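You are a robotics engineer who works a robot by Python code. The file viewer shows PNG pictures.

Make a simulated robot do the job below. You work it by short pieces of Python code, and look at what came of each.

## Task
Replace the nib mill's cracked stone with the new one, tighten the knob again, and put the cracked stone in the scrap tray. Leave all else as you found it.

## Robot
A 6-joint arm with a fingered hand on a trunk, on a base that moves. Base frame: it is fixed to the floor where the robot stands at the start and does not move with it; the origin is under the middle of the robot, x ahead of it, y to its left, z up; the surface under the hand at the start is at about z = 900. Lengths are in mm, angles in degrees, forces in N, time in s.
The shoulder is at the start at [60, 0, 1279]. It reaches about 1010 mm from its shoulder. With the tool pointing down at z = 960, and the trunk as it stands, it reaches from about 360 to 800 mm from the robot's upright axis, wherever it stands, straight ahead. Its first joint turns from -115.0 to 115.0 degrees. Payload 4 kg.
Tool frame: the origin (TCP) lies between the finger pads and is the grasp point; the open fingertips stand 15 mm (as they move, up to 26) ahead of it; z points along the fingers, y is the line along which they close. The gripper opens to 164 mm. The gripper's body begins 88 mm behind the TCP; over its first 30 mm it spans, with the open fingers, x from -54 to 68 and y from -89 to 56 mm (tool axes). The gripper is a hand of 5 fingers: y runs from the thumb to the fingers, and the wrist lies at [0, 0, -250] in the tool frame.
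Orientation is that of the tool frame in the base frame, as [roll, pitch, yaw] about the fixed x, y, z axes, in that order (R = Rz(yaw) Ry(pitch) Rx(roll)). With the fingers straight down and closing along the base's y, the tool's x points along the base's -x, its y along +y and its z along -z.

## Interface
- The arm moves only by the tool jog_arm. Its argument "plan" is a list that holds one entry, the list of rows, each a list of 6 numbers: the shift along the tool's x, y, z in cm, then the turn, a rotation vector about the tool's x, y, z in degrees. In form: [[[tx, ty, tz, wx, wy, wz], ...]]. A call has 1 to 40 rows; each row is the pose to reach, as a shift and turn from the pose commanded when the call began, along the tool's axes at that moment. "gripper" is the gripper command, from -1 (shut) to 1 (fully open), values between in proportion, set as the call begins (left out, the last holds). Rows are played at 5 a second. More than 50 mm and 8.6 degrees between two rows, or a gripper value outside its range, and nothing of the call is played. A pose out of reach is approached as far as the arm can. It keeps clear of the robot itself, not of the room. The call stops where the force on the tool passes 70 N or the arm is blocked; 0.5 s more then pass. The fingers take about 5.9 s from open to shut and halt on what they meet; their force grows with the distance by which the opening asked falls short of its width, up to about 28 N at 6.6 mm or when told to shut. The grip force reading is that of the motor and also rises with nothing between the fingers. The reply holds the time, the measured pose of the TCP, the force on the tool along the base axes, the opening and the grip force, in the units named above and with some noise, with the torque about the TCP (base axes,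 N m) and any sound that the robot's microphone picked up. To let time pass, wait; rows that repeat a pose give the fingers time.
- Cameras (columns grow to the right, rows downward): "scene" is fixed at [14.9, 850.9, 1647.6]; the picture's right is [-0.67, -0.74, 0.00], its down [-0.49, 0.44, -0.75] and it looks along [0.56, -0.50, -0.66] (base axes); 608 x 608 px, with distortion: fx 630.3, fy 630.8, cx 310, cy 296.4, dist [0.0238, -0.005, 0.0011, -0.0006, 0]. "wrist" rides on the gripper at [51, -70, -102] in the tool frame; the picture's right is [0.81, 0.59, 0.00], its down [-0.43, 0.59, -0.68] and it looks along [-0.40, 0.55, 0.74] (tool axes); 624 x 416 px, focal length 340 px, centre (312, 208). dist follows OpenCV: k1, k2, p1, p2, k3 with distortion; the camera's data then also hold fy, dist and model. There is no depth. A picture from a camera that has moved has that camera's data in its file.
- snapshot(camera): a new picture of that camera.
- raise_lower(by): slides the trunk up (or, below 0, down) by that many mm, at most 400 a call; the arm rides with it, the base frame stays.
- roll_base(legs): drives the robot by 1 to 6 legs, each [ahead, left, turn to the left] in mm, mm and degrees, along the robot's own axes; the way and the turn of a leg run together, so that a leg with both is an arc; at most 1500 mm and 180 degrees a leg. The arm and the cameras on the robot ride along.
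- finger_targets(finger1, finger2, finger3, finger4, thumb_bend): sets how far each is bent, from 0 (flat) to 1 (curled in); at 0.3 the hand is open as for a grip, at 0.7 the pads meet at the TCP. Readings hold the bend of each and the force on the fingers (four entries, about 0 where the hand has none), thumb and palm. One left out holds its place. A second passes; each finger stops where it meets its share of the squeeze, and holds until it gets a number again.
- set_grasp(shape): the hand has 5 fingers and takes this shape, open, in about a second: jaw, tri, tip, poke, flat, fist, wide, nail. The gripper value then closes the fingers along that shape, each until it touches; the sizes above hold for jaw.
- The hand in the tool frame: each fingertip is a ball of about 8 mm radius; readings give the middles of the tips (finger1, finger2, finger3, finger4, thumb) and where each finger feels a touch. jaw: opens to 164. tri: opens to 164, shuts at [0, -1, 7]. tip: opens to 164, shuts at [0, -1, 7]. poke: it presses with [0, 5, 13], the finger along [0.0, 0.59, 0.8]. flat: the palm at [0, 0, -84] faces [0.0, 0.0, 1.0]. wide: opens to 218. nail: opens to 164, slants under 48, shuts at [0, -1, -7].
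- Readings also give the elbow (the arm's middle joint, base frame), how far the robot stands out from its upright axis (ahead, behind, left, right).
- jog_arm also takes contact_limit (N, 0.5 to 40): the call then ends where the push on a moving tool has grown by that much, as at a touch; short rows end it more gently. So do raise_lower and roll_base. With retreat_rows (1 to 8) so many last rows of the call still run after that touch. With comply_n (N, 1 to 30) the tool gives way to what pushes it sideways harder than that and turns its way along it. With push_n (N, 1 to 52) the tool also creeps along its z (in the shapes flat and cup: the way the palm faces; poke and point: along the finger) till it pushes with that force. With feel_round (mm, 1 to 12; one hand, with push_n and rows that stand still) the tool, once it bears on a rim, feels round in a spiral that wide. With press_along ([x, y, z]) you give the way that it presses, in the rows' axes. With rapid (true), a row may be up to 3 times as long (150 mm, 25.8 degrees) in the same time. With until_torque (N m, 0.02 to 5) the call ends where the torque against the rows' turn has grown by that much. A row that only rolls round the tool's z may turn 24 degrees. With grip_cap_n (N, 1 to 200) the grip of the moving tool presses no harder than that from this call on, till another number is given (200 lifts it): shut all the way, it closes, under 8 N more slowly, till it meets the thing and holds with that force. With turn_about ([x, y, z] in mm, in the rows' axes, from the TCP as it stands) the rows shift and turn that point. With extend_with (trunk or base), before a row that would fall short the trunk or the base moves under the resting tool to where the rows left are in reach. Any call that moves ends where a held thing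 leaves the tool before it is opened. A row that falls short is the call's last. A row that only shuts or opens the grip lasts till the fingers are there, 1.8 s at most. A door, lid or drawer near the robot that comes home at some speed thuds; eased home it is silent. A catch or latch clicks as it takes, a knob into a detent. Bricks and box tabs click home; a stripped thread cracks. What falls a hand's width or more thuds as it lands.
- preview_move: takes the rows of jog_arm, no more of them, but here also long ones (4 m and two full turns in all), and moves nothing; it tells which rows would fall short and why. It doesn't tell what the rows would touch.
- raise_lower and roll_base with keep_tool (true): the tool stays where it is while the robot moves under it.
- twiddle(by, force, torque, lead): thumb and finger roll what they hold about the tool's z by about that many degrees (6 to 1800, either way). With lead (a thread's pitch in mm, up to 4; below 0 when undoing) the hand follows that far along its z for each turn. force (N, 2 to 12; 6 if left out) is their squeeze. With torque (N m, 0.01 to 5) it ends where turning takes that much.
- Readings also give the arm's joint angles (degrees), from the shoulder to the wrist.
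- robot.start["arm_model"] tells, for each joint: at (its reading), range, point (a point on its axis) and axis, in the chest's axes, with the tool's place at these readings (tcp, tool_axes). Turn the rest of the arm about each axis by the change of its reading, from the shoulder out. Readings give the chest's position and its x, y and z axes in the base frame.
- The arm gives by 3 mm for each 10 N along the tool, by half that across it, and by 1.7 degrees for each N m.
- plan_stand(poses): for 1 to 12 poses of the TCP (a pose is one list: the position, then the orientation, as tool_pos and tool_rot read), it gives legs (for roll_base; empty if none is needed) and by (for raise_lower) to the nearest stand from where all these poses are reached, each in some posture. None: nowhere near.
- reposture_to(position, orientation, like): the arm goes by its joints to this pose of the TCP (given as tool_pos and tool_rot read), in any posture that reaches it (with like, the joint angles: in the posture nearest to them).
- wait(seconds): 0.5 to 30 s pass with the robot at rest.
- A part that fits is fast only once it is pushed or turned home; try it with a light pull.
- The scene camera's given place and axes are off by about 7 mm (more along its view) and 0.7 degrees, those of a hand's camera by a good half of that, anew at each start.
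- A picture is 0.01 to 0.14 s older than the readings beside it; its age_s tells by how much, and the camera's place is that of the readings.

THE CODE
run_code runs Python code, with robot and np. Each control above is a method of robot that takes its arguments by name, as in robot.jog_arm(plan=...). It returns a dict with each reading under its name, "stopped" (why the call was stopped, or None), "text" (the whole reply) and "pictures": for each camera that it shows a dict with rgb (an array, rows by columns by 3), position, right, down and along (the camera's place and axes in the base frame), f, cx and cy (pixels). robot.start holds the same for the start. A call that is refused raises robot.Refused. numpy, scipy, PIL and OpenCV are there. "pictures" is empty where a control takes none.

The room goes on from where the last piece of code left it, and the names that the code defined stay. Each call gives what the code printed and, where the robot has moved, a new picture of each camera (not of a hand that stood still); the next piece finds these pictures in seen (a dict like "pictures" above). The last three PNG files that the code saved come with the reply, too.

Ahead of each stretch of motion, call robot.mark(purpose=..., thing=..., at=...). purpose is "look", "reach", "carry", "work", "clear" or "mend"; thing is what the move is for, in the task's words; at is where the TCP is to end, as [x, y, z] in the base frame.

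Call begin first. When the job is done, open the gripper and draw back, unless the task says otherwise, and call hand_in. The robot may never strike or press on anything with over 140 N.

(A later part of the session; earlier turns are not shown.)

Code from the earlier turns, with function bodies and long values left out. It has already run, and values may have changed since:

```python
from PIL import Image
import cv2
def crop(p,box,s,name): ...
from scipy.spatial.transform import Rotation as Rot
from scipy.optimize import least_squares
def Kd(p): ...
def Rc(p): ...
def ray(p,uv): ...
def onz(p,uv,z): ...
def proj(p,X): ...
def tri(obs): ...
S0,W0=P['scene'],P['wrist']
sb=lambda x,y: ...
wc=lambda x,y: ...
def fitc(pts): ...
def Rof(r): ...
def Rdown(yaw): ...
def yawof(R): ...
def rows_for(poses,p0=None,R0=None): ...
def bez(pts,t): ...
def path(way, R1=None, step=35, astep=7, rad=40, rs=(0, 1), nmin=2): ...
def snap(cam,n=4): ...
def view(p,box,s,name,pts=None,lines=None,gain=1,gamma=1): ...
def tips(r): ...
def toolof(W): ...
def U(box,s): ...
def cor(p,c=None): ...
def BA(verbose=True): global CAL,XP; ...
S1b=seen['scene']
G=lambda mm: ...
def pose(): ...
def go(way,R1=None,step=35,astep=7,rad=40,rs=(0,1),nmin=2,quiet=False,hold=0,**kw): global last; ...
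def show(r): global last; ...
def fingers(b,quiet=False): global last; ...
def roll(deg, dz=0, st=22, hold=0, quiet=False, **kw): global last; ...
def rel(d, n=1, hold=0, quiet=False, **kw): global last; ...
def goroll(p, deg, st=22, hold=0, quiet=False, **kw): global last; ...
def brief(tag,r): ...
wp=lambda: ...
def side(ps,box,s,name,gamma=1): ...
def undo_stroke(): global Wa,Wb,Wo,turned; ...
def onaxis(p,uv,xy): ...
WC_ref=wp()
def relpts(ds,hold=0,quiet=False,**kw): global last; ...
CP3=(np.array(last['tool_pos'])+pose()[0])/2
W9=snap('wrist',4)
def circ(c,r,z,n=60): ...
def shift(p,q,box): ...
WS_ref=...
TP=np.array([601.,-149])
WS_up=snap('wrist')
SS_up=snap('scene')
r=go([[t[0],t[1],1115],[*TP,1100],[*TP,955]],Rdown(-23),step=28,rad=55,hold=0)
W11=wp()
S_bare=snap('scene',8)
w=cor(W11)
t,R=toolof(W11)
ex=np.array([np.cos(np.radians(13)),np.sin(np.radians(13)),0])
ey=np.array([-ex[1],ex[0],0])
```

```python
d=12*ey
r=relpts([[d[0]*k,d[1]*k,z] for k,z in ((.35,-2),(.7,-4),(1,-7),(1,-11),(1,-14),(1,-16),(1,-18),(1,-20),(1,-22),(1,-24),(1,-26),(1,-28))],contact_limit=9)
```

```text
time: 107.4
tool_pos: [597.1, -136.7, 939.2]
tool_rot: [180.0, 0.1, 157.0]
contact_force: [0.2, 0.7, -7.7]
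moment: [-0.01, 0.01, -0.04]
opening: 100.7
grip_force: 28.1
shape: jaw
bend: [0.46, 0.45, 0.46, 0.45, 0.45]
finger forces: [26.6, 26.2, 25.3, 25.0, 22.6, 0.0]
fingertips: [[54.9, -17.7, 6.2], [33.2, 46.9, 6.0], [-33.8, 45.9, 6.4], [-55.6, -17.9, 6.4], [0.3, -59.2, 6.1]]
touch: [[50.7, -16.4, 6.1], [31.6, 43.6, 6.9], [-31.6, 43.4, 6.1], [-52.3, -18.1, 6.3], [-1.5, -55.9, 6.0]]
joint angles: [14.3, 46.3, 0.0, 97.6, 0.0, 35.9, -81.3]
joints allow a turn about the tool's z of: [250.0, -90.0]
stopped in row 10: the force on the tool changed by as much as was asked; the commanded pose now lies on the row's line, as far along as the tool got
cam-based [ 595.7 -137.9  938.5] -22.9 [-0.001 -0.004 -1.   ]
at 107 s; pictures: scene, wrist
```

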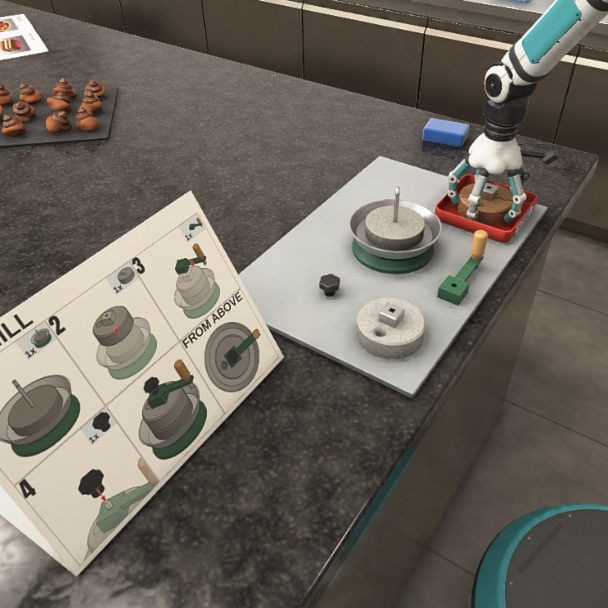

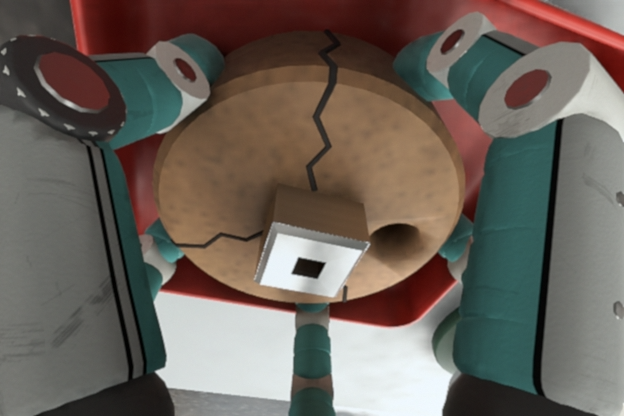

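```python
robot.mark(purpose='clear',thing='cracked stone',at=[597,-137,1030])
r=relpts([[0,0,-1.5]],hold=2,gripper=G(116))
NS=XP['nhole'][:2].copy();print(NS)
if max(r['finger forces'])<1:
    robot.mark(purpose='reach',thing='new stone',at=[*NS,934])
    t,R=pose()
    r=go([[t[0],t[1],1045],[500,60,1050],[*NS,1040],[*NS,985]],Rdown(-23),step=36,rad=55)
    W12=snap('wrist');S12=snap('scene')
    view(W12,(170,0,450,260),4,'a.png',proj(cor(W12),[XP['nhole']]),[proj(cor(W12),circ(NS,55,944))])
```

```text
time: 108.4
tool_pos: [599.0, -135.7, 936.0]
tool_rot: [180.0, 0.1, 157.0]
contact_force: [-2.0, -0.7, 1.4]
mean force: [-1.22, -0.27, 1.51]
moment: [0.06, -0.08, -0.01]
opening: 112.2
grip_force: 0.0
shape: jaw
bend: [0.43, 0.42, 0.43, 0.42, 0.43]
finger forces: [0.0, 0.0, 2.1, 0.0, 0.1, 0.1]
fingertips: [[61.1, -20.6, 7.3], [37.8, 52.8, 6.0], [-36.7, 49.6, 7.1], [-61.5, -19.9, 7.4], [-0.6, -65.6, 6.1]]
touch: [-, -, [-46.7, 60.6, -4.4], -, -]
joint angles: [14.3, 46.8, 0.0, 97.1, 0.0, 35.9, -81.3]
joints allow a turn about the tool's z of: [250.0, -90.0]
cam-based [ 598.7 -136.7  937.1] -22.9 [-0. -0. -1.]
[484.737 265.422]
at 108 s; pictures: scene, wrist
```

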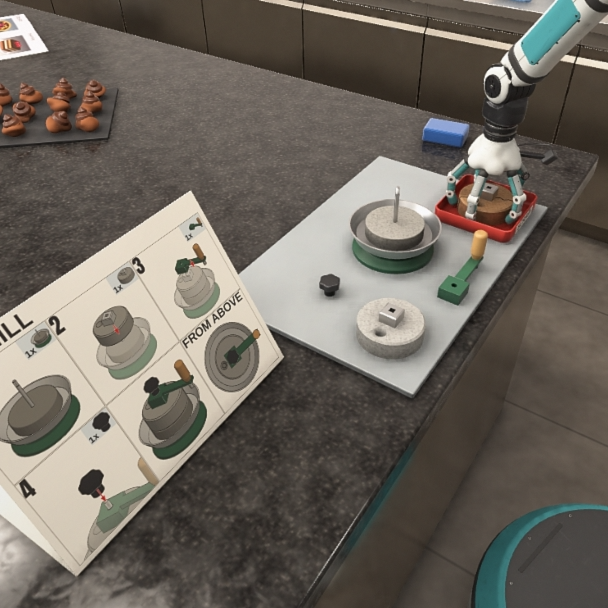

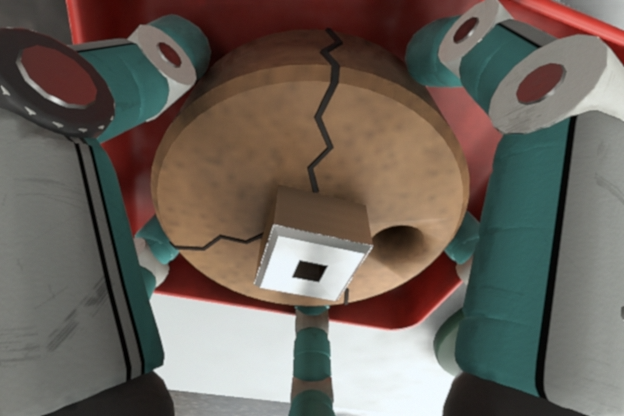

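```python
t,R=pose()
r=relpts([[-1,0,4],[-1,0,14],[-1,0,28]],quiet=True);brief('up',r)
robot.mark(purpose='reach',thing='new stone',at=[*NS,934])
r=go([[t[0]-1,t[1],1045],[500,60,1050],[*NS,1040],[*NS,985]],Rdown(-23),step=36,rad=55,gripper=G(130))
W12=snap('wrist');S12=snap('scene')
view(W12,(170,0,450,260),4,'a.png',proj(cor(W12),[XP['nhole']]),[proj(cor(W12),circ(NS,55,944))])
print('tray',shift(S1b,S12,(500,215,545,248)))
```

```text
up None [ 596.2 -136.1  964.1] -22.9 F [0.9, 0.3, -0.3] M [-0.01, 0.0, -0.01] ff [0.1, 0.0, 0.0, 0.1, 0.0, 0.0] []
time: 114.4
tool_pos: [485.8, 265.3, 988.2]
tool_rot: [179.7, 0.0, 157.0]
contact_force: [-0.3, 0.0, 0.1]
moment: [0.02, 0.0, 0.01]
opening: 126.0
grip_force: 0.1
shape: jaw
bend: [0.39, 0.39, 0.39, 0.38, 0.4]
finger forces: [0.0, 0.0, 0.0, 0.0, 0.0, 0.0]
fingertips: [[69.1, -21.1, 6.5], [43.4, 59.0, 7.4], [-43.7, 59.5, 5.9], [-68.9, -22.6, 7.1], [-0.5, -72.6, 5.7]]
joint angles: [-31.8, 34.7, 0.0, 110.1, 0.4, 34.9, -35.5]
joints allow a turn about the tool's z of: [200.0, -130.0]
cam-based [485.7 265.3 988.5] -23.0 [ 0.001  0.003 -1.   ]
tray (0.783, array([ 0.319, -0.158], dtype=float32))
at 114 s; pictures: scene, wrist, a.png
```

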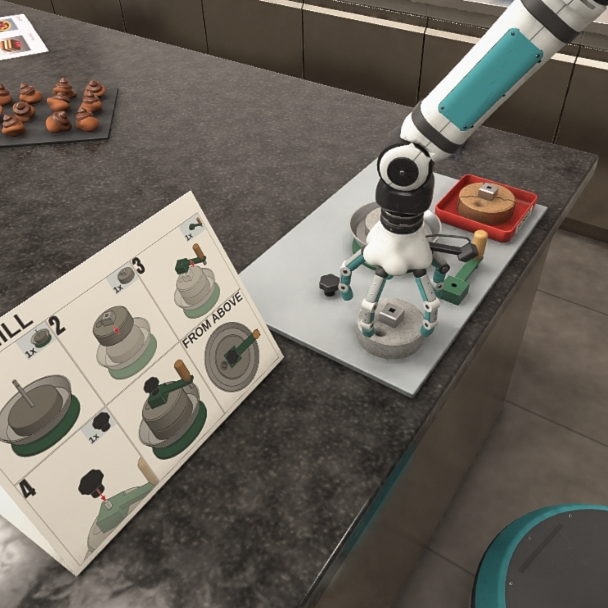

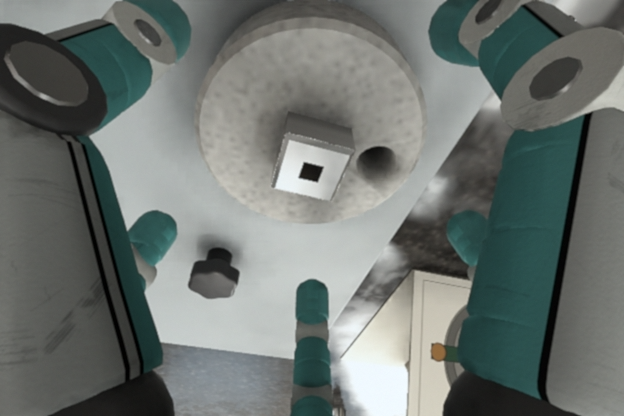

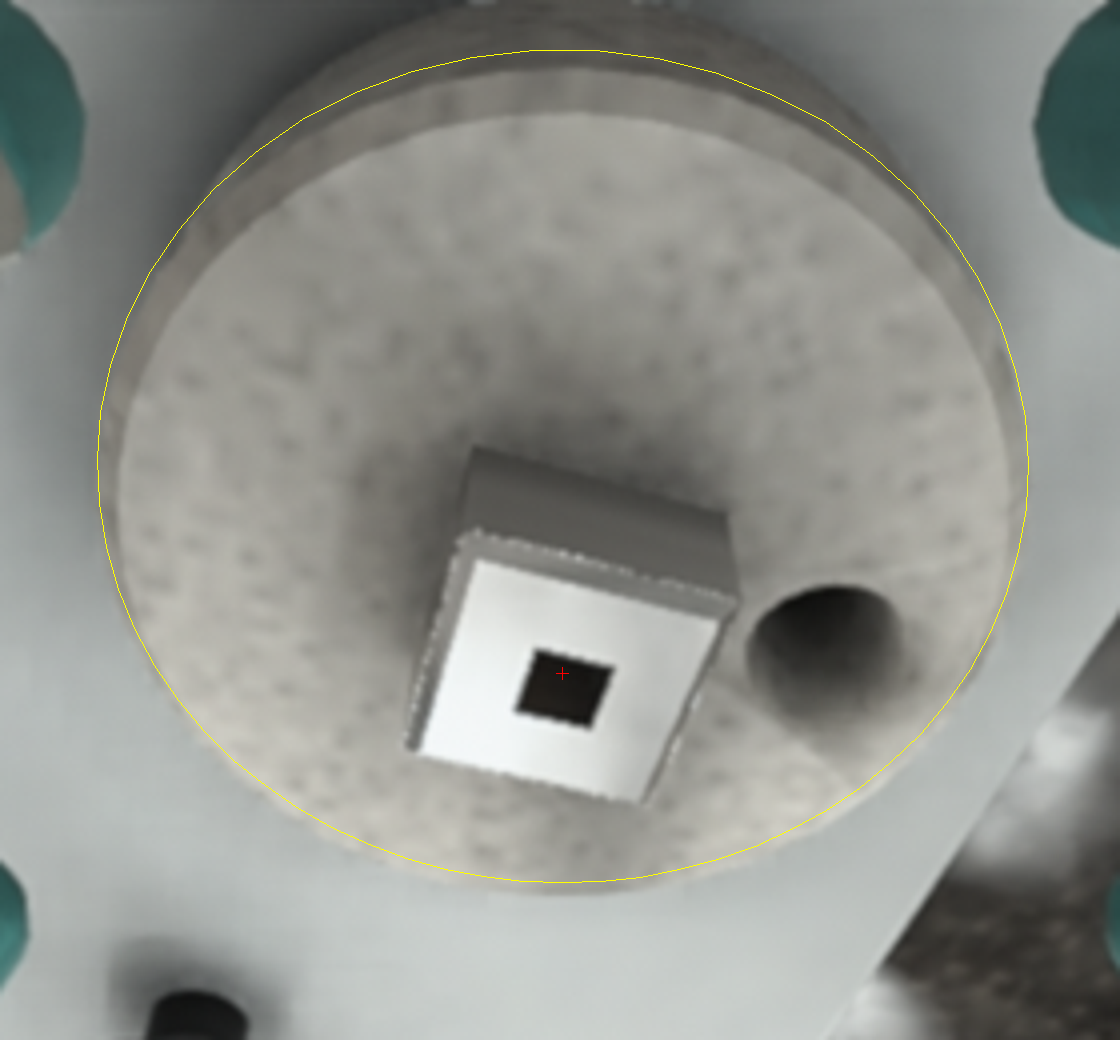

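```python
a=U((170,0),4)
X,e=tri([(cor(W12),a(565,689)),(cor(S0),sb(279,766)),(cor(W0),wc(260,349))]);print(X,e)
X=onz(cor(W12),a(565,689),X[2]);print(X)
r=go([[X[0],X[1]+.5,936]],Rdown(-23),step=14,gripper=G(124))
W13=wp()
if np.linalg.norm(r['contact_force'])<3:
    r=robot.jog_arm(plan=[[[0]*6]],gripper=G(90));show(r)
    WN_ref=wp()
    side([WS_up,WN_ref],(100,20,524,380),1.8,'a.png',.8)
```

```text
[484.96  265.742 967.923] [array([-0.1, -2.3]), array([-0.1, -0.2]), array([-0.1,  1. ])]
[485.988 266.422 967.923]
time: 115.9
tool_pos: [485.4, 267.1, 934.1]
tool_rot: [179.8, 0.0, 157.0]
contact_force: [-0.8, -0.3, -0.2]
moment: [-0.01, -0.01, 0.03]
opening: 123.0
grip_force: 0.1
shape: jaw
bend: [0.4, 0.4, 0.4, 0.4, 0.4]
finger forces: [0.0, 0.0, 0.1, 0.1, 0.0, 0.0]
fingertips: [[65.8, -22.0, 6.1], [42.9, 56.8, 5.9], [-41.1, 57.1, 7.1], [-66.5, -20.9, 6.0], [0.0, -69.0, 7.0]]
joint angles: [-31.8, 41.5, 0.0, 108.6, 0.4, 29.6, -35.5]
joints allow a turn about the tool's z of: [200.0, -130.0]
cam-based [485.5 264.1 936.5] -23.0 [ 0.001  0.005 -1.   ]
time: 117.3
tool_pos: [485.5, 266.5, 934.8]
tool_rot: [179.7, 0.1, 157.0]
contact_force: [1.3, 2.1, -0.9]
mean force: [0.54, 0.73, -0.16]
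moment: [0.0, 0.0, -0.04]
opening: 100.6
grip_force: 27.8
shape: jaw
bend: [0.46, 0.46, 0.46, 0.45, 0.45]
finger forces: [24.6, 24.0, 24.8, 24.6, 22.2, 0.0]
fingertips: [[55.7, -18.9, 6.1], [34.2, 47.1, 6.5], [-34.1, 45.7, 5.8], [-55.4, -17.5, 6.2], [-0.4, -59.1, 6.0]]
touch: [[49.6, -16.8, 5.7], [31.5, 42.8, 6.6], [-31.6, 42.9, 5.7], [-51.4, -17.3, 6.0], [-1.4, -55.1, 6.3]]
joint angles: [-31.9, 41.6, 0.0, 108.5, 0.4, 29.5, -35.3]
joints allow a turn about the tool's z of: [200.0, -130.0]
cam-based [485.5 267.3 934.4] -23.0 [ 0.002  0.003 -1.   ]
at 117 s; pictures: scene, wrist, a.png
```

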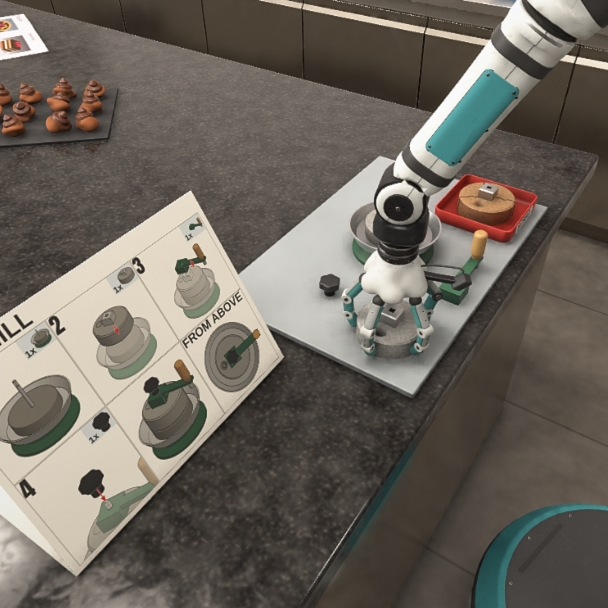

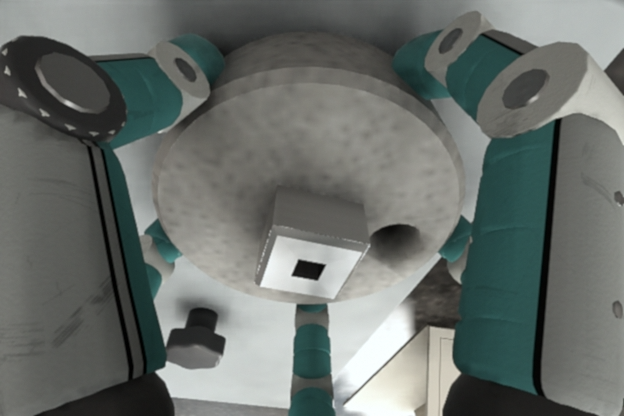

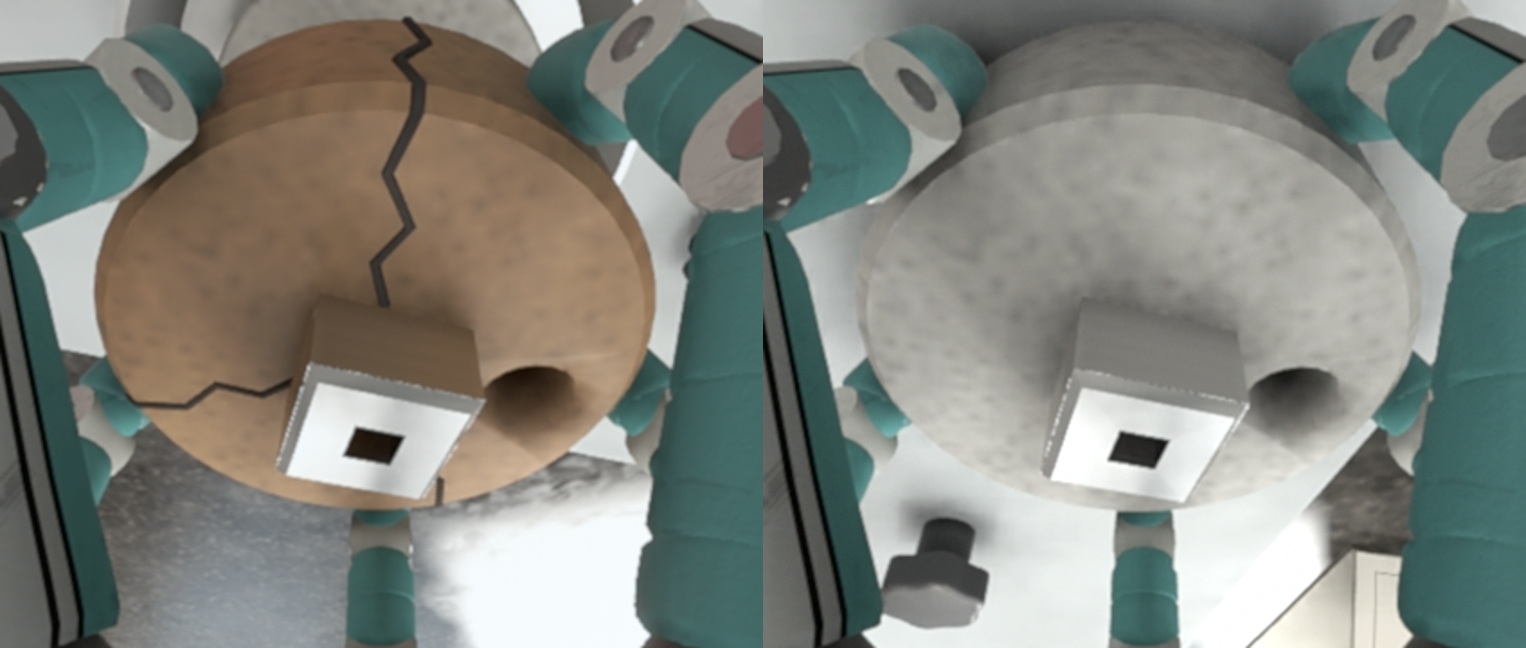

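```python
robot.mark(purpose='carry',thing='new stone',at=[643.3,88.5,997])
t,R=pose()
r=go([[t[0],t[1],1105],[643.3,88.5,1112],[643.3,88.5,1080]],Rdown(-23),step=28,rad=60)
WN_up=snap('wrist');SN_up=snap('scene',6)
side([WS_up,WN_up],(100,0,524,380),1.8,'a.png',.8)
side([SS_up,SN_up],(340,110,460,280),6,'b.png',.8)
```

```text
time: 121.6
tool_pos: [644.9, 88.6, 1080.9]
tool_rot: [-179.8, -0.2, 157.1]
contact_force: [-0.3, -0.6, -9.5]
moment: [0.02, 0.0, 0.01]
opening: 100.7
grip_force: 27.8
shape: jaw
bend: [0.46, 0.46, 0.46, 0.45, 0.45]
finger forces: [25.7, 24.2, 25.0, 25.7, 23.6, 0.0]
fingertips: [[54.9, -18.9, 6.4], [34.2, 47.1, 6.5], [-34.1, 45.7, 5.8], [-55.4, -17.5, 6.2], [-0.4, -59.1, 6.0]]
touch: [[51.3, -16.7, 6.1], [31.4, 43.2, 5.8], [-31.2, 42.0, 6.1], [-51.8, -18.5, 6.6], [-1.2, -55.2, 6.6]]
joint angles: [-8.5, 36.1, 0.0, 90.3, 0.0, 53.7, -58.4]
joints allow a turn about the tool's z of: [230.0, -110.0]
cam-based [ 643.9   87.4 1080.7] -23.0 [-0.006 -0.002 -1.   ]
at 122 s; pictures: scene, wrist, a.png, b.png
```

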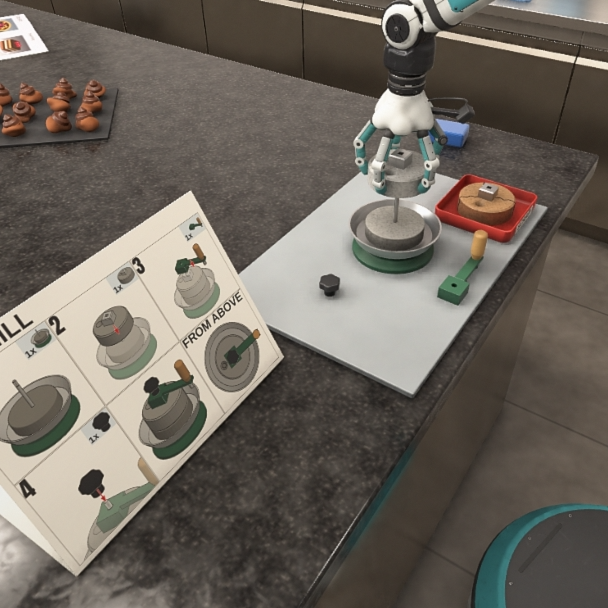

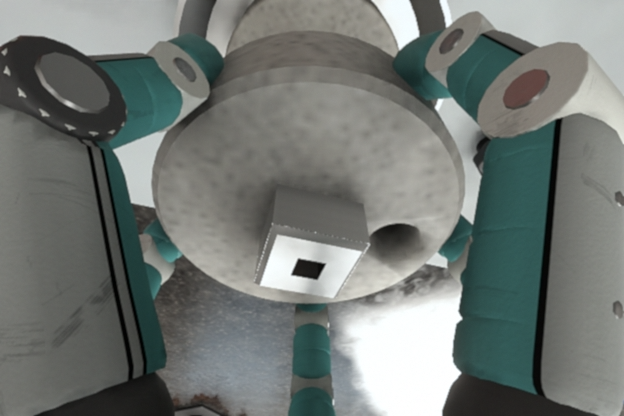

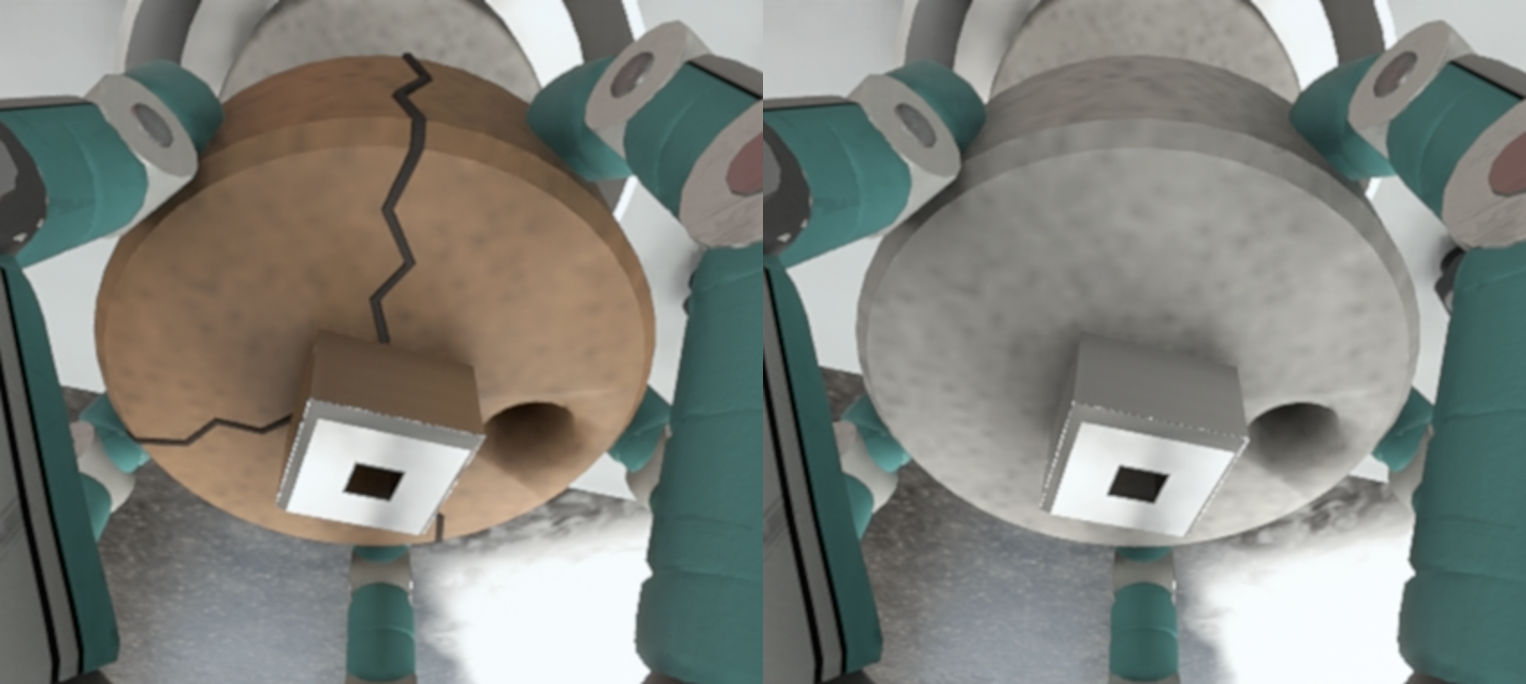

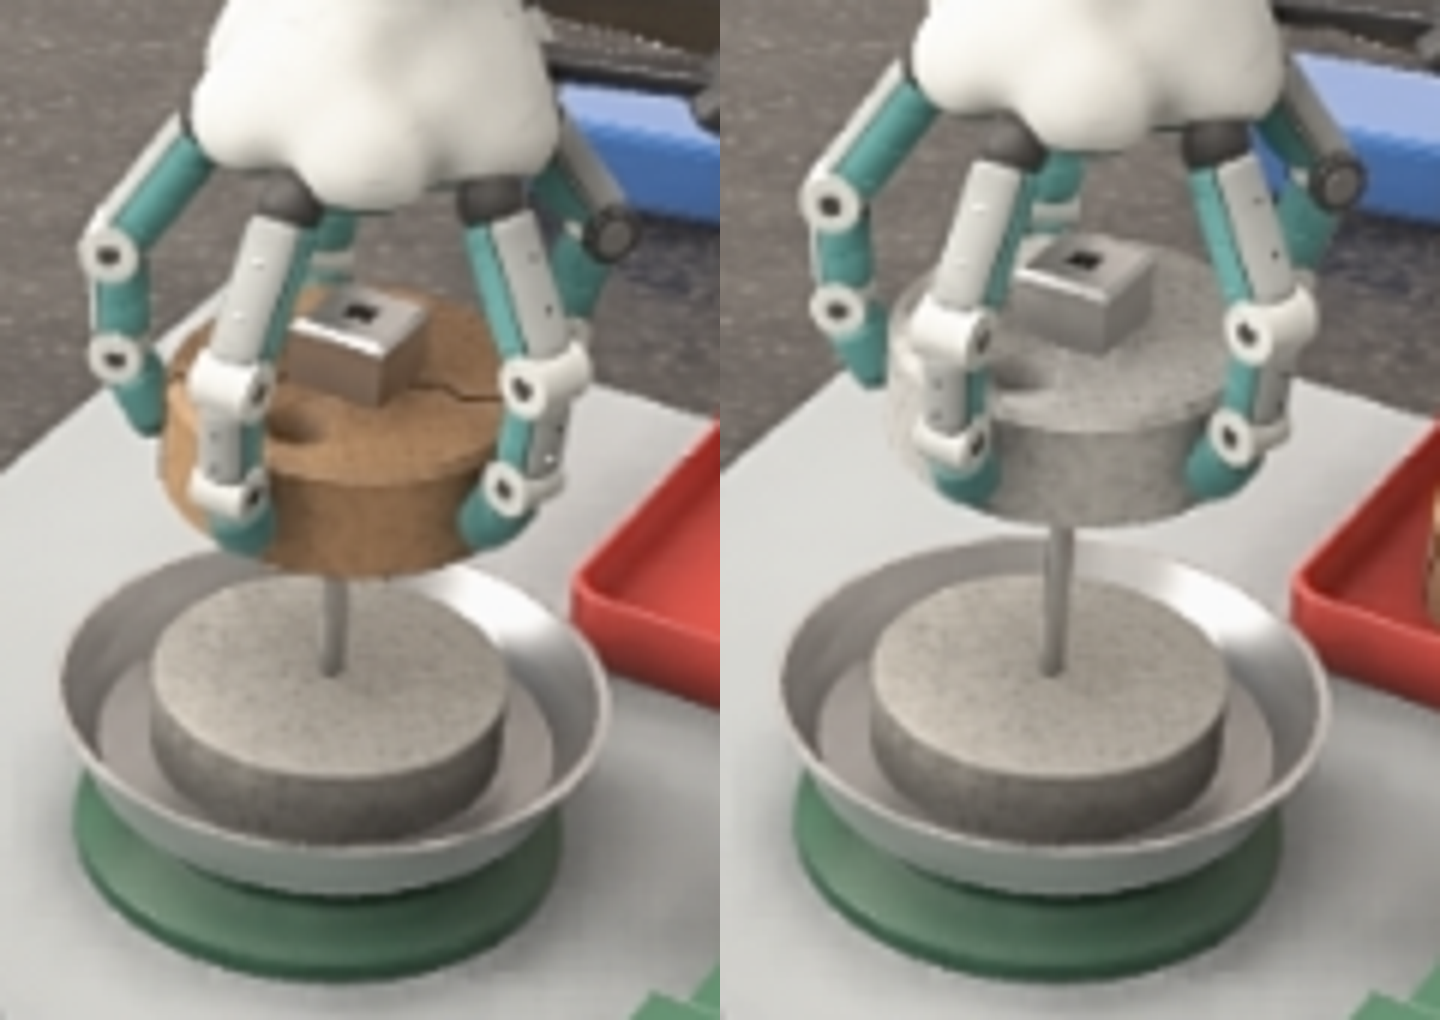

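```python
from scipy.ndimage import map_coordinates,gaussian_filter1d
def ortho(p,c,z,half=100,res=.25):
    g=np.arange(-half,half,res);X,Y=np.meshgrid(g+c[0],g+c[1])
    q=cor(p);P3=np.c_[X.ravel(),Y.ravel(),np.full(X.size,z)]
    if 'dist' in q: uv=proj(q,P3)
    else:
        Xc=(P3-q['position'])@Rc(q).T; uv=Xc[:,:2]/Xc[:,2:]*q['f']+[q['cx'],q['cy']]
    uv=uv.reshape(*X.shape,2).astype(np.float32)
    return cv2.remap(p['rgb'],uv[...,0],uv[...,1],cv2.INTER_CUBIC),uv
tA,RA=toolof(WS_up);tB,RB=toolof(WN_up)
bA=tA+RA.apply([0,0,23]);bB=tB+RB.apply([0,0,23])
def edgerow(p,y,x0,x1):
    g=gaussian_filter1d(p['rgb'][y].astype(float).mean(1),1,order=1)[x0:x1];g=np.abs(g);i=np.argmax(g[1:-1])+1
    return x0+i+.5*(g[i-1]-g[i+1])/(g[i-1]-2*g[i]+g[i+1])
A,_=ortho(WS_up,bA,974);Bb,_=ortho(WN_up,bB,974)
Image.fromarray(np.dstack([A.mean(2),Bb.mean(2),Bb.mean(2)]).astype(np.uint8)).resize((1200,1200)).save('a.png')
a=U((340,110),6)
hA=onz(cor(SS_up),a(360,313),1064.3+31);hB=onz(cor(SN_up),a(1083-720,260),1080.8+31.3);print(hB-hA)
print(shift({'rgb':np.roll(SS_up['rgb'],(-9,0),(0,1))},SN_up,(372,100,435,138)))
print(proj(cor(SN_up),[[620,115,1064.3+100],[620,115,1080.8+100]]))
```

```text
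[ 0.503  0.237 16.8  ]
(0.968, array([ 0.519, -0.47 ], dtype=float32))
[[402.609 135.127]
 [403.502 125.581]]
at 122 s; pictures: a.png
```

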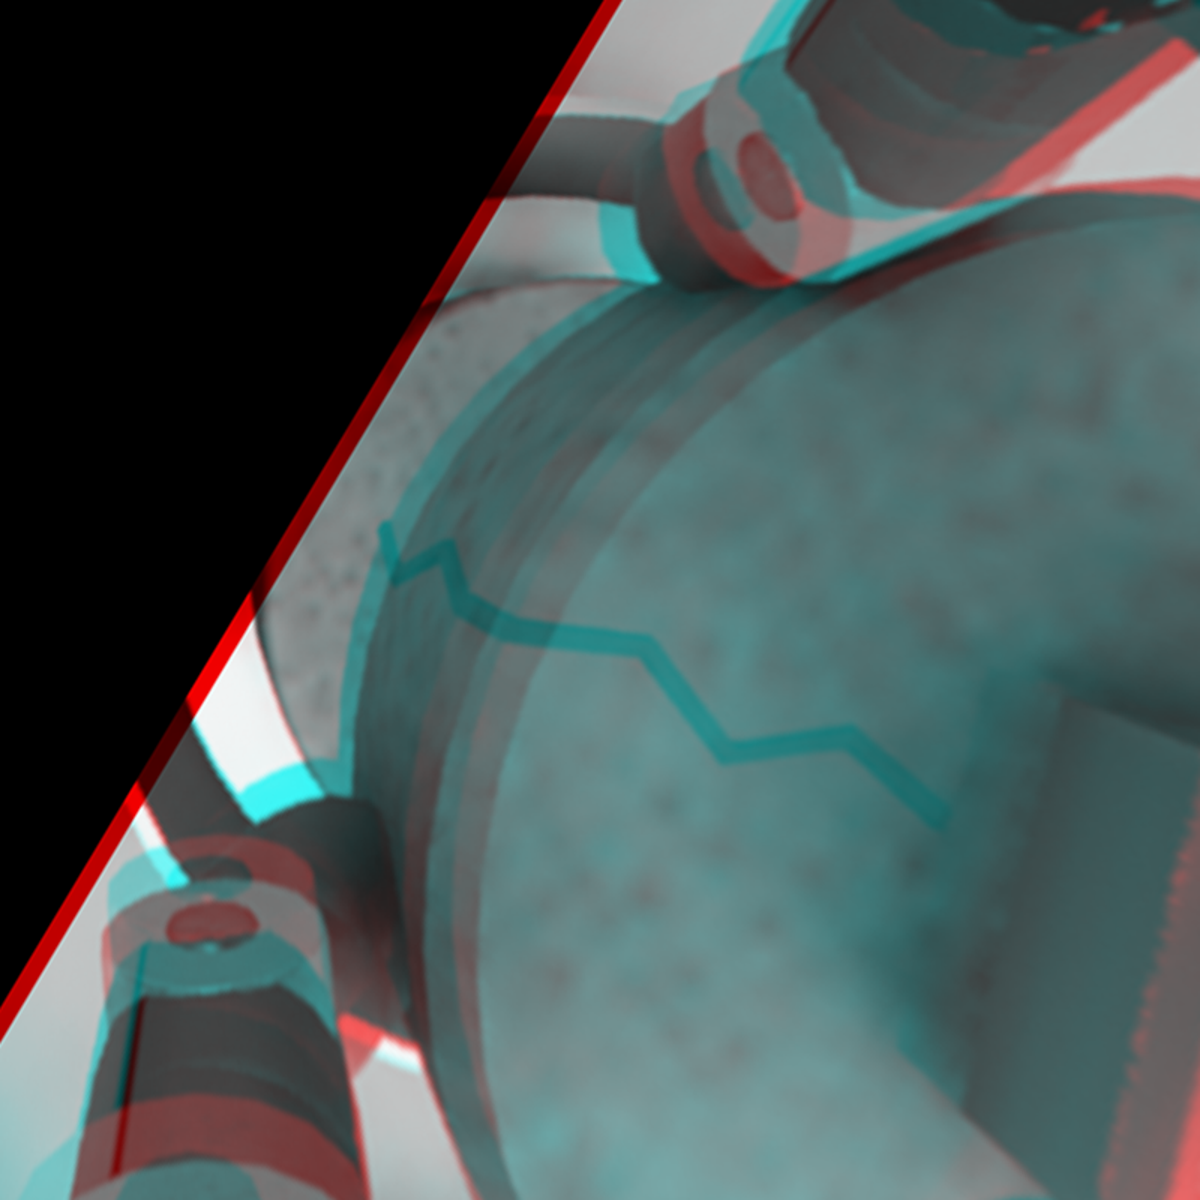

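```python
t,R=pose()
r=go([[t[0]+.2,t[1],t[2]-24]],Rdown(-23),step=3,contact_limit=5)
```

```text
time: 124.1
tool_pos: [644.3, 89.0, 1057.8]
tool_rot: [180.0, 0.2, 157.0]
contact_force: [-0.9, 2.1, -9.1]
moment: [0.07, 0.01, 0.0]
opening: 100.6
grip_force: 27.5
shape: jaw
bend: [0.46, 0.46, 0.46, 0.45, 0.45]
finger forces: [26.7, 26.1, 25.2, 25.3, 22.2, 0.1]
fingertips: [[54.9, -18.9, 6.4], [34.2, 47.1, 6.5], [-32.8, 45.6, 5.9], [-55.4, -17.5, 6.2], [-0.4, -59.1, 6.0]]
touch: [[51.2, -16.6, 6.3], [33.1, 42.7, 5.9], [-30.5, 43.5, 6.9], [-51.2, -16.7, 6.1], [-1.1, -54.2, 6.0]]
joint angles: [-8.5, 38.0, 0.0, 91.0, 0.0, 50.7, -58.4]
joints allow a turn about the tool's z of: [230.0, -110.0]
cam-based [ 644.6   88.  1056.5] -23.1 [ 0.001 -0.002 -1.   ]
at 124 s; pictures: scene, wrist
```

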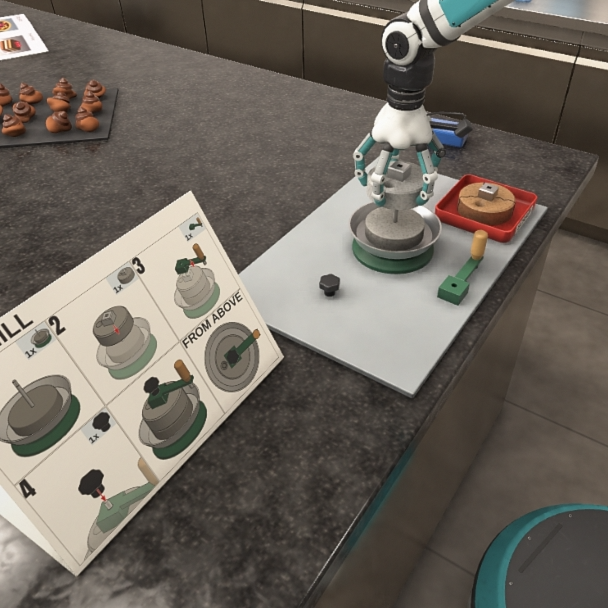

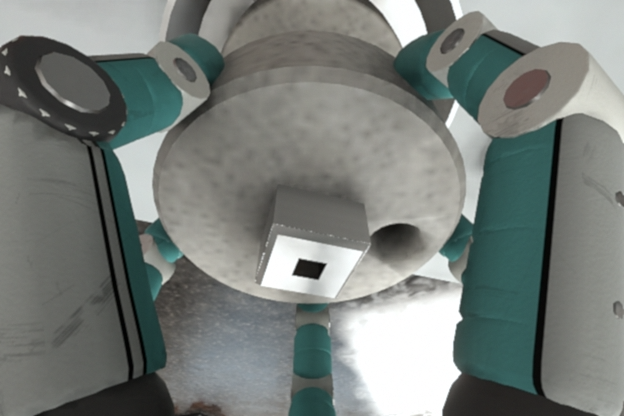

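```python
r=relpts([[-.4,.8,-z] for z in (5,10,15,20,25,30,35,40,45,50,54,57,59,61,63,65,67)],contact_limit=14)
WN_down=wp()
side([WS_ref,WN_down],(100,0,524,380),1.8,'a.png',.8)
```

```text
time: 128.3
tool_pos: [644.5, 90.0, 997.0]
tool_rot: [179.8, 0.1, 156.9]
contact_force: [-3.2, -1.1, -8.2]
moment: [0.11, 0.06, 0.0]
opening: 100.7
grip_force: 28.3
shape: jaw
bend: [0.46, 0.46, 0.46, 0.45, 0.45]
finger forces: [27.9, 26.6, 24.5, 25.2, 23.4, 0.0]
fingertips: [[54.9, -18.9, 6.4], [35.0, 46.4, 5.6], [-32.8, 45.6, 5.9], [-55.4, -17.5, 6.2], [-0.4, -59.1, 6.0]]
touch: [[50.6, -16.7, 5.7], [33.3, 43.2, 6.1], [-30.4, 43.5, 6.2], [-51.4, -17.2, 5.6], [-1.5, -55.0, 6.1]]
joint angles: [-8.6, 44.0, 0.0, 90.8, 0.1, 44.9, -58.4]
joints allow a turn about the tool's z of: [230.0, -110.0]
stopped in row 17: the force on the tool changed by as much as was asked; the commanded pose now lies on the row's line, as far along as the tool got
cam-based [644.   88.8 996.2] -23.0 [ 0.002  0.001 -1.   ]
at 128 s; pictures: scene, wrist, a.png
```

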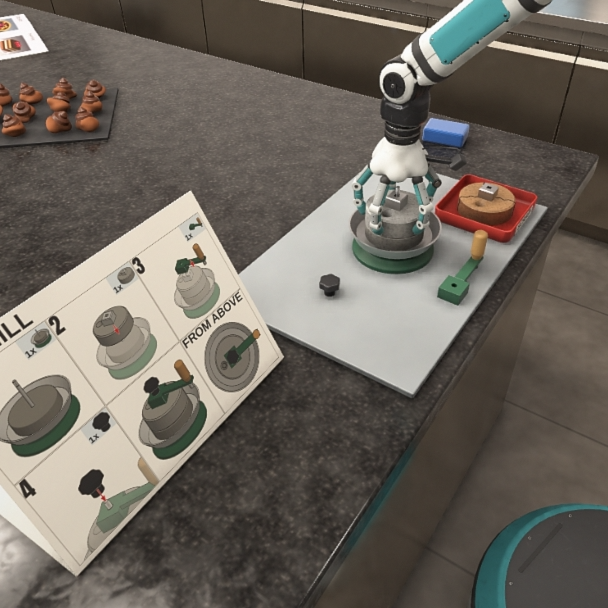

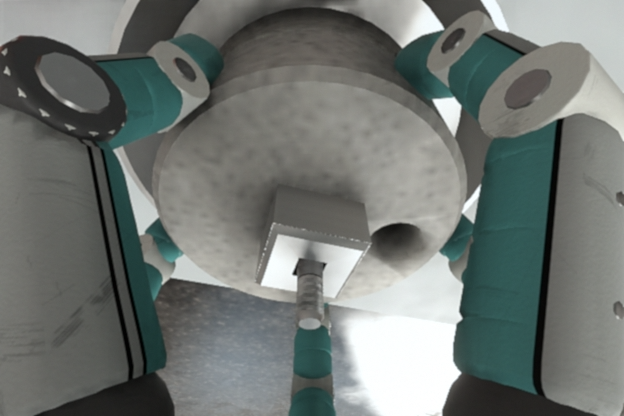

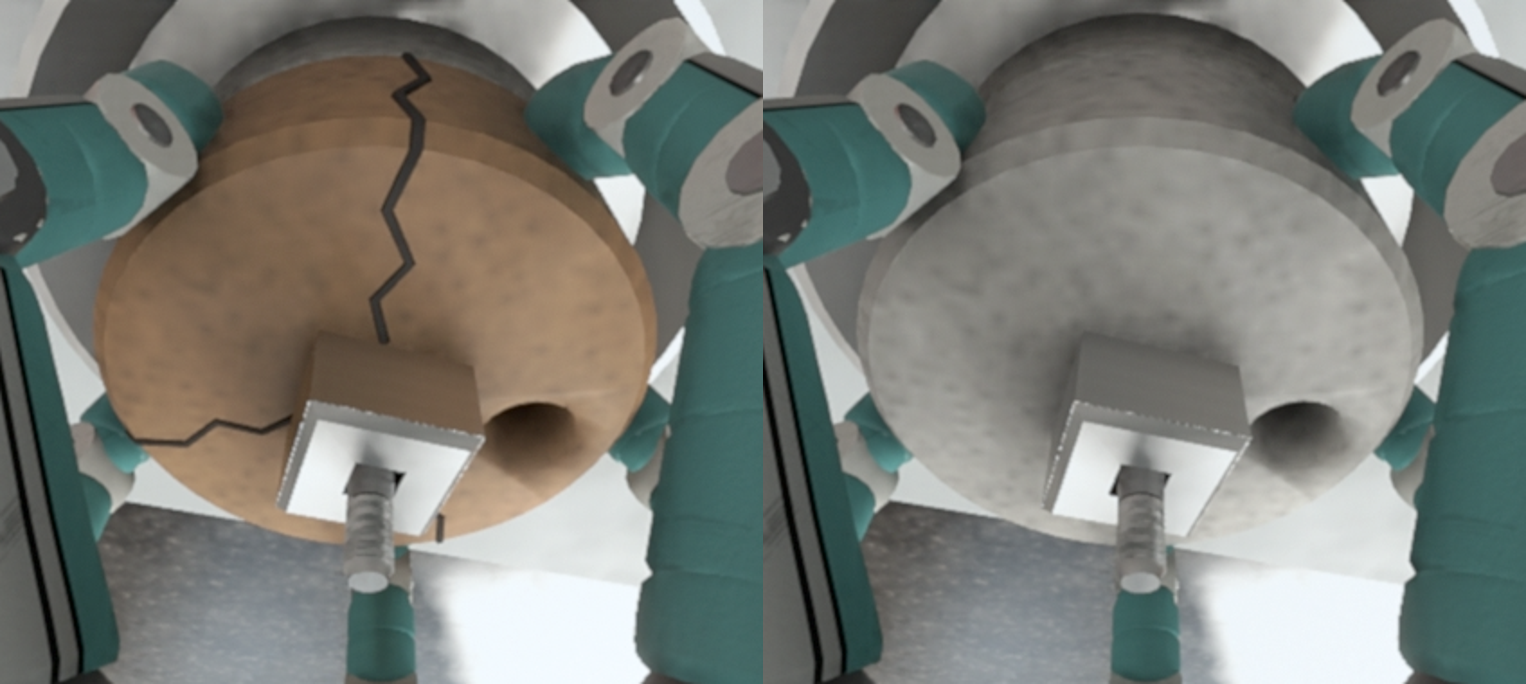

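```python
robot.mark(purpose='clear',thing='new stone',at=[644,89,1040])
r=relpts([[0,0,-1]],hold=1,gripper=G(120),quiet=True);brief('open',r)
assert max(r['finger forces'])<1
r=rel([0,0,45],3,quiet=True);brief('up',r)
W14=snap('wrist');R14r=r
robot.mark(purpose='reach',thing='crank',at=[*CP3[:2],931])
t,R=pose()
r=go([[t[0],t[1],1105],[*CP3[:2],1085],[*CP3[:2],962]],Rdown(-23),step=30,rad=55,gripper=G(72))
W15=snap('wrist');S15=snap('scene',6)
view(W14,(230,130,400,300),6,'a.png',gamma=1.3)
view(W15,(0,40,420,260),3.3,'b.png',gamma=.7)
```

```text
open None [644.9  88.7 995.1] -23.0 F [0.2, 1.0, 0.1] M [-0.01, -0.04, 0.0] ff [0.0, 0.1, 0.1, 0.0, 0.1, 0.0] []
up None [ 643.7   88.4 1039.3] -23.0 F [0.4, 0.1, -0.4] M [0.01, 0.05, 0.0] ff [0.1, 0.0, 0.0, 0.1, 0.1, 0.1] []
time: 134.1
tool_pos: [480.8, 109.4, 960.6]
tool_rot: [-179.9, 0.0, 157.1]
contact_force: [0.0, -0.7, -0.6]
moment: [0.03, 0.02, 0.01]
opening: 72.1
grip_force: 0.0
shape: jaw
bend: [0.53, 0.52, 0.52, 0.52, 0.52]
finger forces: [0.0, 0.1, 0.0, 0.0, 0.1, 0.1]
fingertips: [[41.5, -13.7, 7.8], [25.7, 36.1, 5.9], [-26.1, 35.2, 5.4], [-41.6, -12.8, 6.1], [0.1, -43.3, 6.8]]
joint angles: [-14.4, 31.7, 0.0, 122.0, 0.3, 26.3, -52.8]
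joints allow a turn about the tool's z of: [220.0, -120.0]
cam-based [481.4 108.1 963.4] -23.0 [-0.003  0.    -1.   ]
at 134 s; pictures: scene, wrist, a.png, b.png
```

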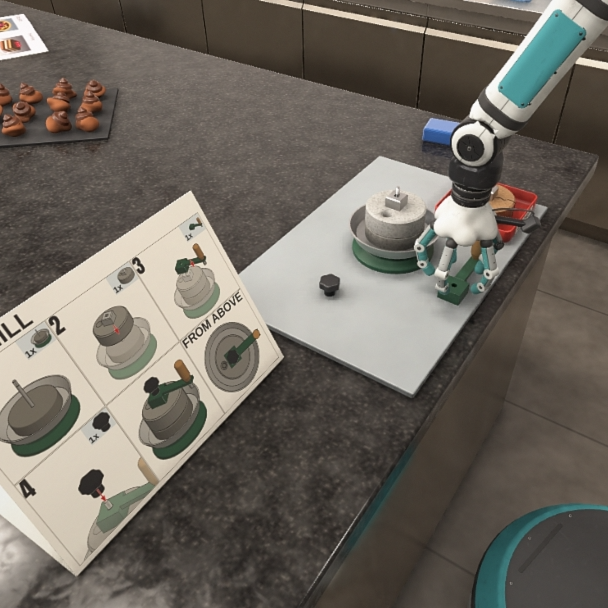

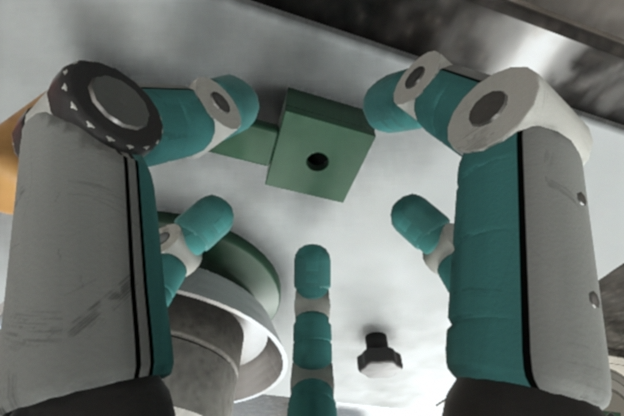

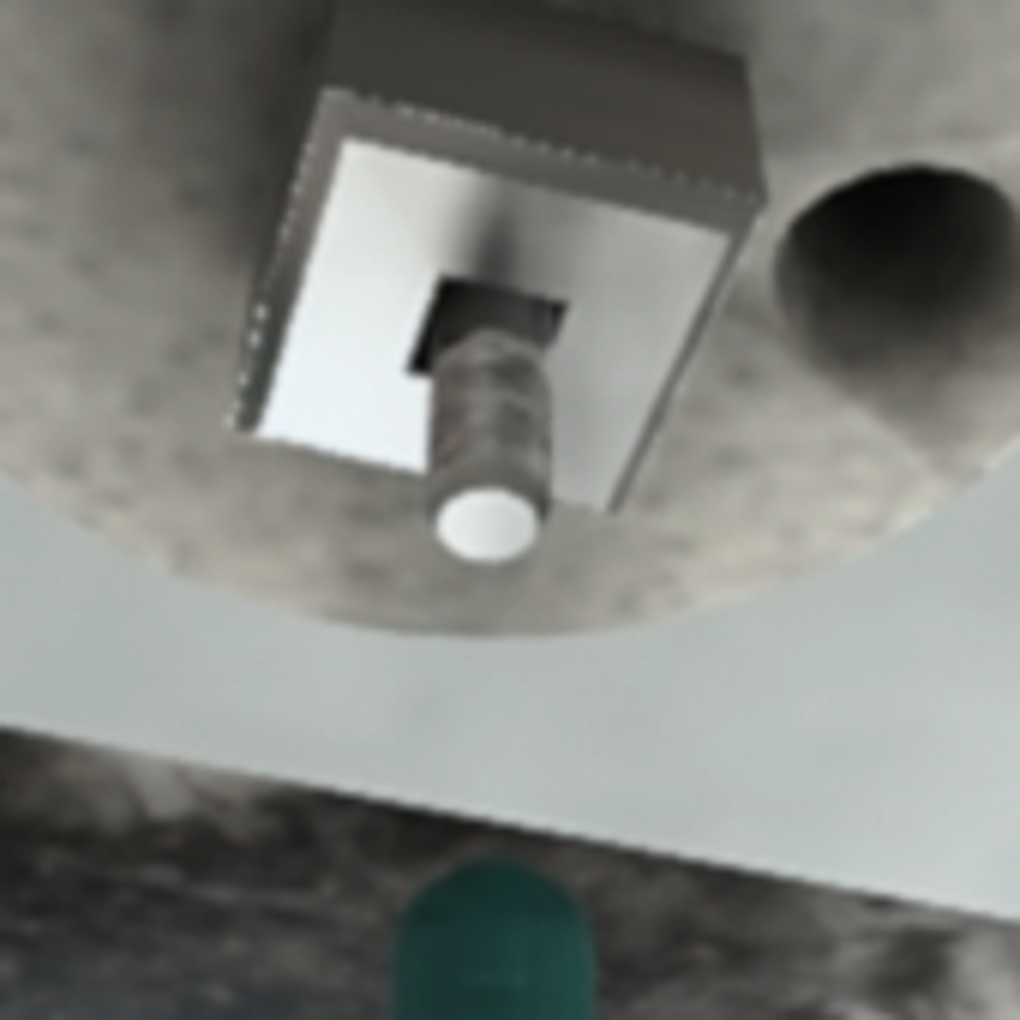

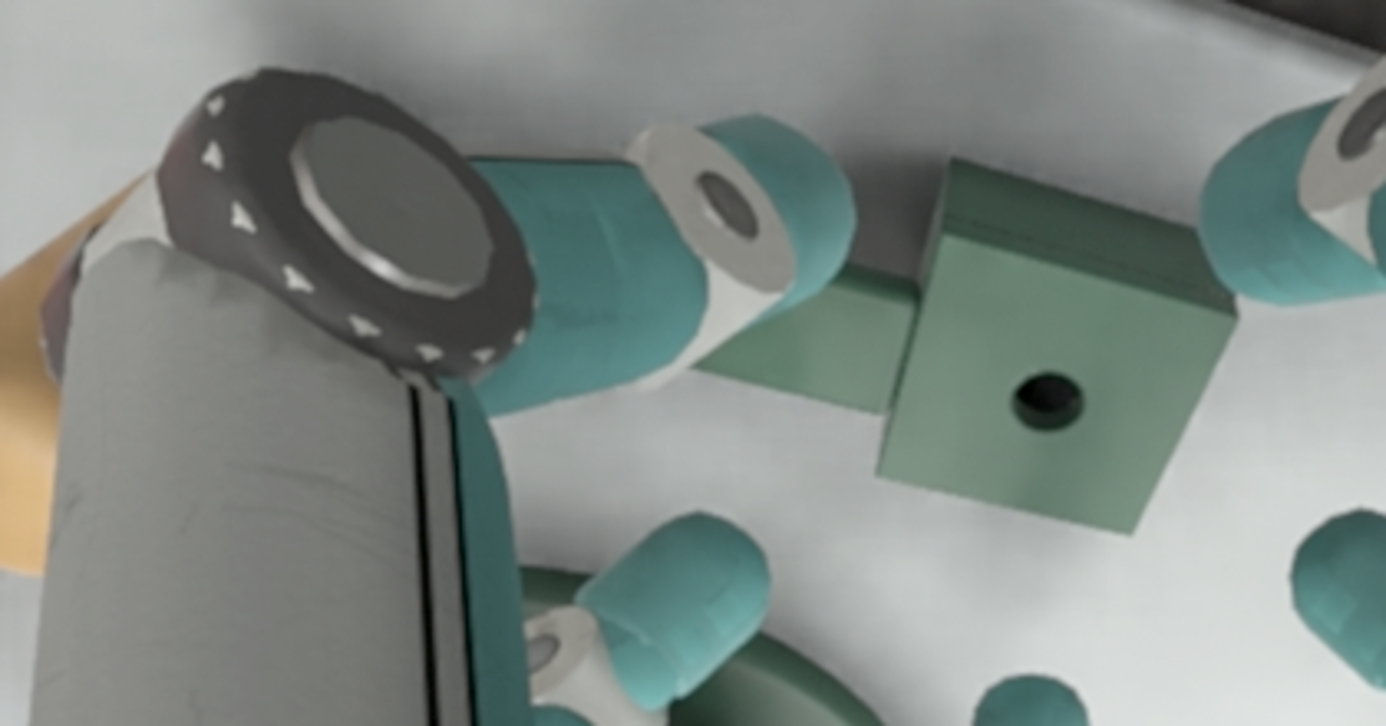

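```python
def sqfit(p,uvs,L,z0=None,free_tilt=False):
    # corners in order (-,-),(-,+),(+,+),(+,-) of a square with side L
    q=cor(p);M=np.array([[-1,-1,0],[-1,1,0],[1,1,0],[1,-1,0]])*L/2;uvs=np.array(uvs)
    c0=onz(q,uvs.mean(0),z0)
    def f(x):
        R=Rot.from_euler('xyz',[x[4],x[5],x[3]],degrees=True)
        return np.r_[(proj(q,x[:3]+R.apply(M))-uvs).ravel(),x[4:]*(0.01 if free_tilt else 10)]
    s=least_squares(f,[*c0,13,0,0]);return s.x,np.abs(s.fun).max()
a=U((230,130),6)
print('new boss',sqfit(W14,[a(*q) for q in [(344,139),(728,236),(607,511),(257,435)]],26.3,1029),toolof(W14)[0],R14r['tool_pos'])
print('spindle',onz(cor(W14),a(487,525),1047.5))
a=U((200,0),5)
print('old boss',sqfit(W9,[a(*q) for q in [(478,501),(732,574),(646,789),(412,727)]],26.3,1029))
a=U((0,40),3.3)
hb=sqfit(W15,[a(*q) for q in [(938,235),(1239,316),(1133,535),(876,474)]],39.3,934);print('hub',hb)
a=U((210,60),3.5)
print('hub on mill',sqfit(WC_ref,[a(*q) for q in [(244,335),(617,436),(472,676),(162,600)]],39.3,1033),toolof(WC_ref)[0])
```

```text
new boss (array([ 644.12 ,   89.223, 1028.636,   14.492,    0.001,   -0.001]), np.float64(0.4064305465171856)) [ 643.662   88.405 1039.25 ] [644.4, 88.4, 1039.9]
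spindle [ 643.517   89.275 1047.5  ]
old boss (array([ 643.765,   89.324, 1029.43 ,   13.828,   -0.   ,   -0.002]), np.float64(0.3067707105609827))
hub (array([479.612, 110.961, 935.668,  14.185,   0.003,   0.008]), np.float64(0.8224072662643493))
hub on mill (array([ 642.988,   89.909, 1033.197,   12.493,    0.01 ,    0.002]), np.float64(0.9932906600487001)) [ 643.714   86.952 1029.609]
at 134 s; pictures: none, as the robot has not moved
```

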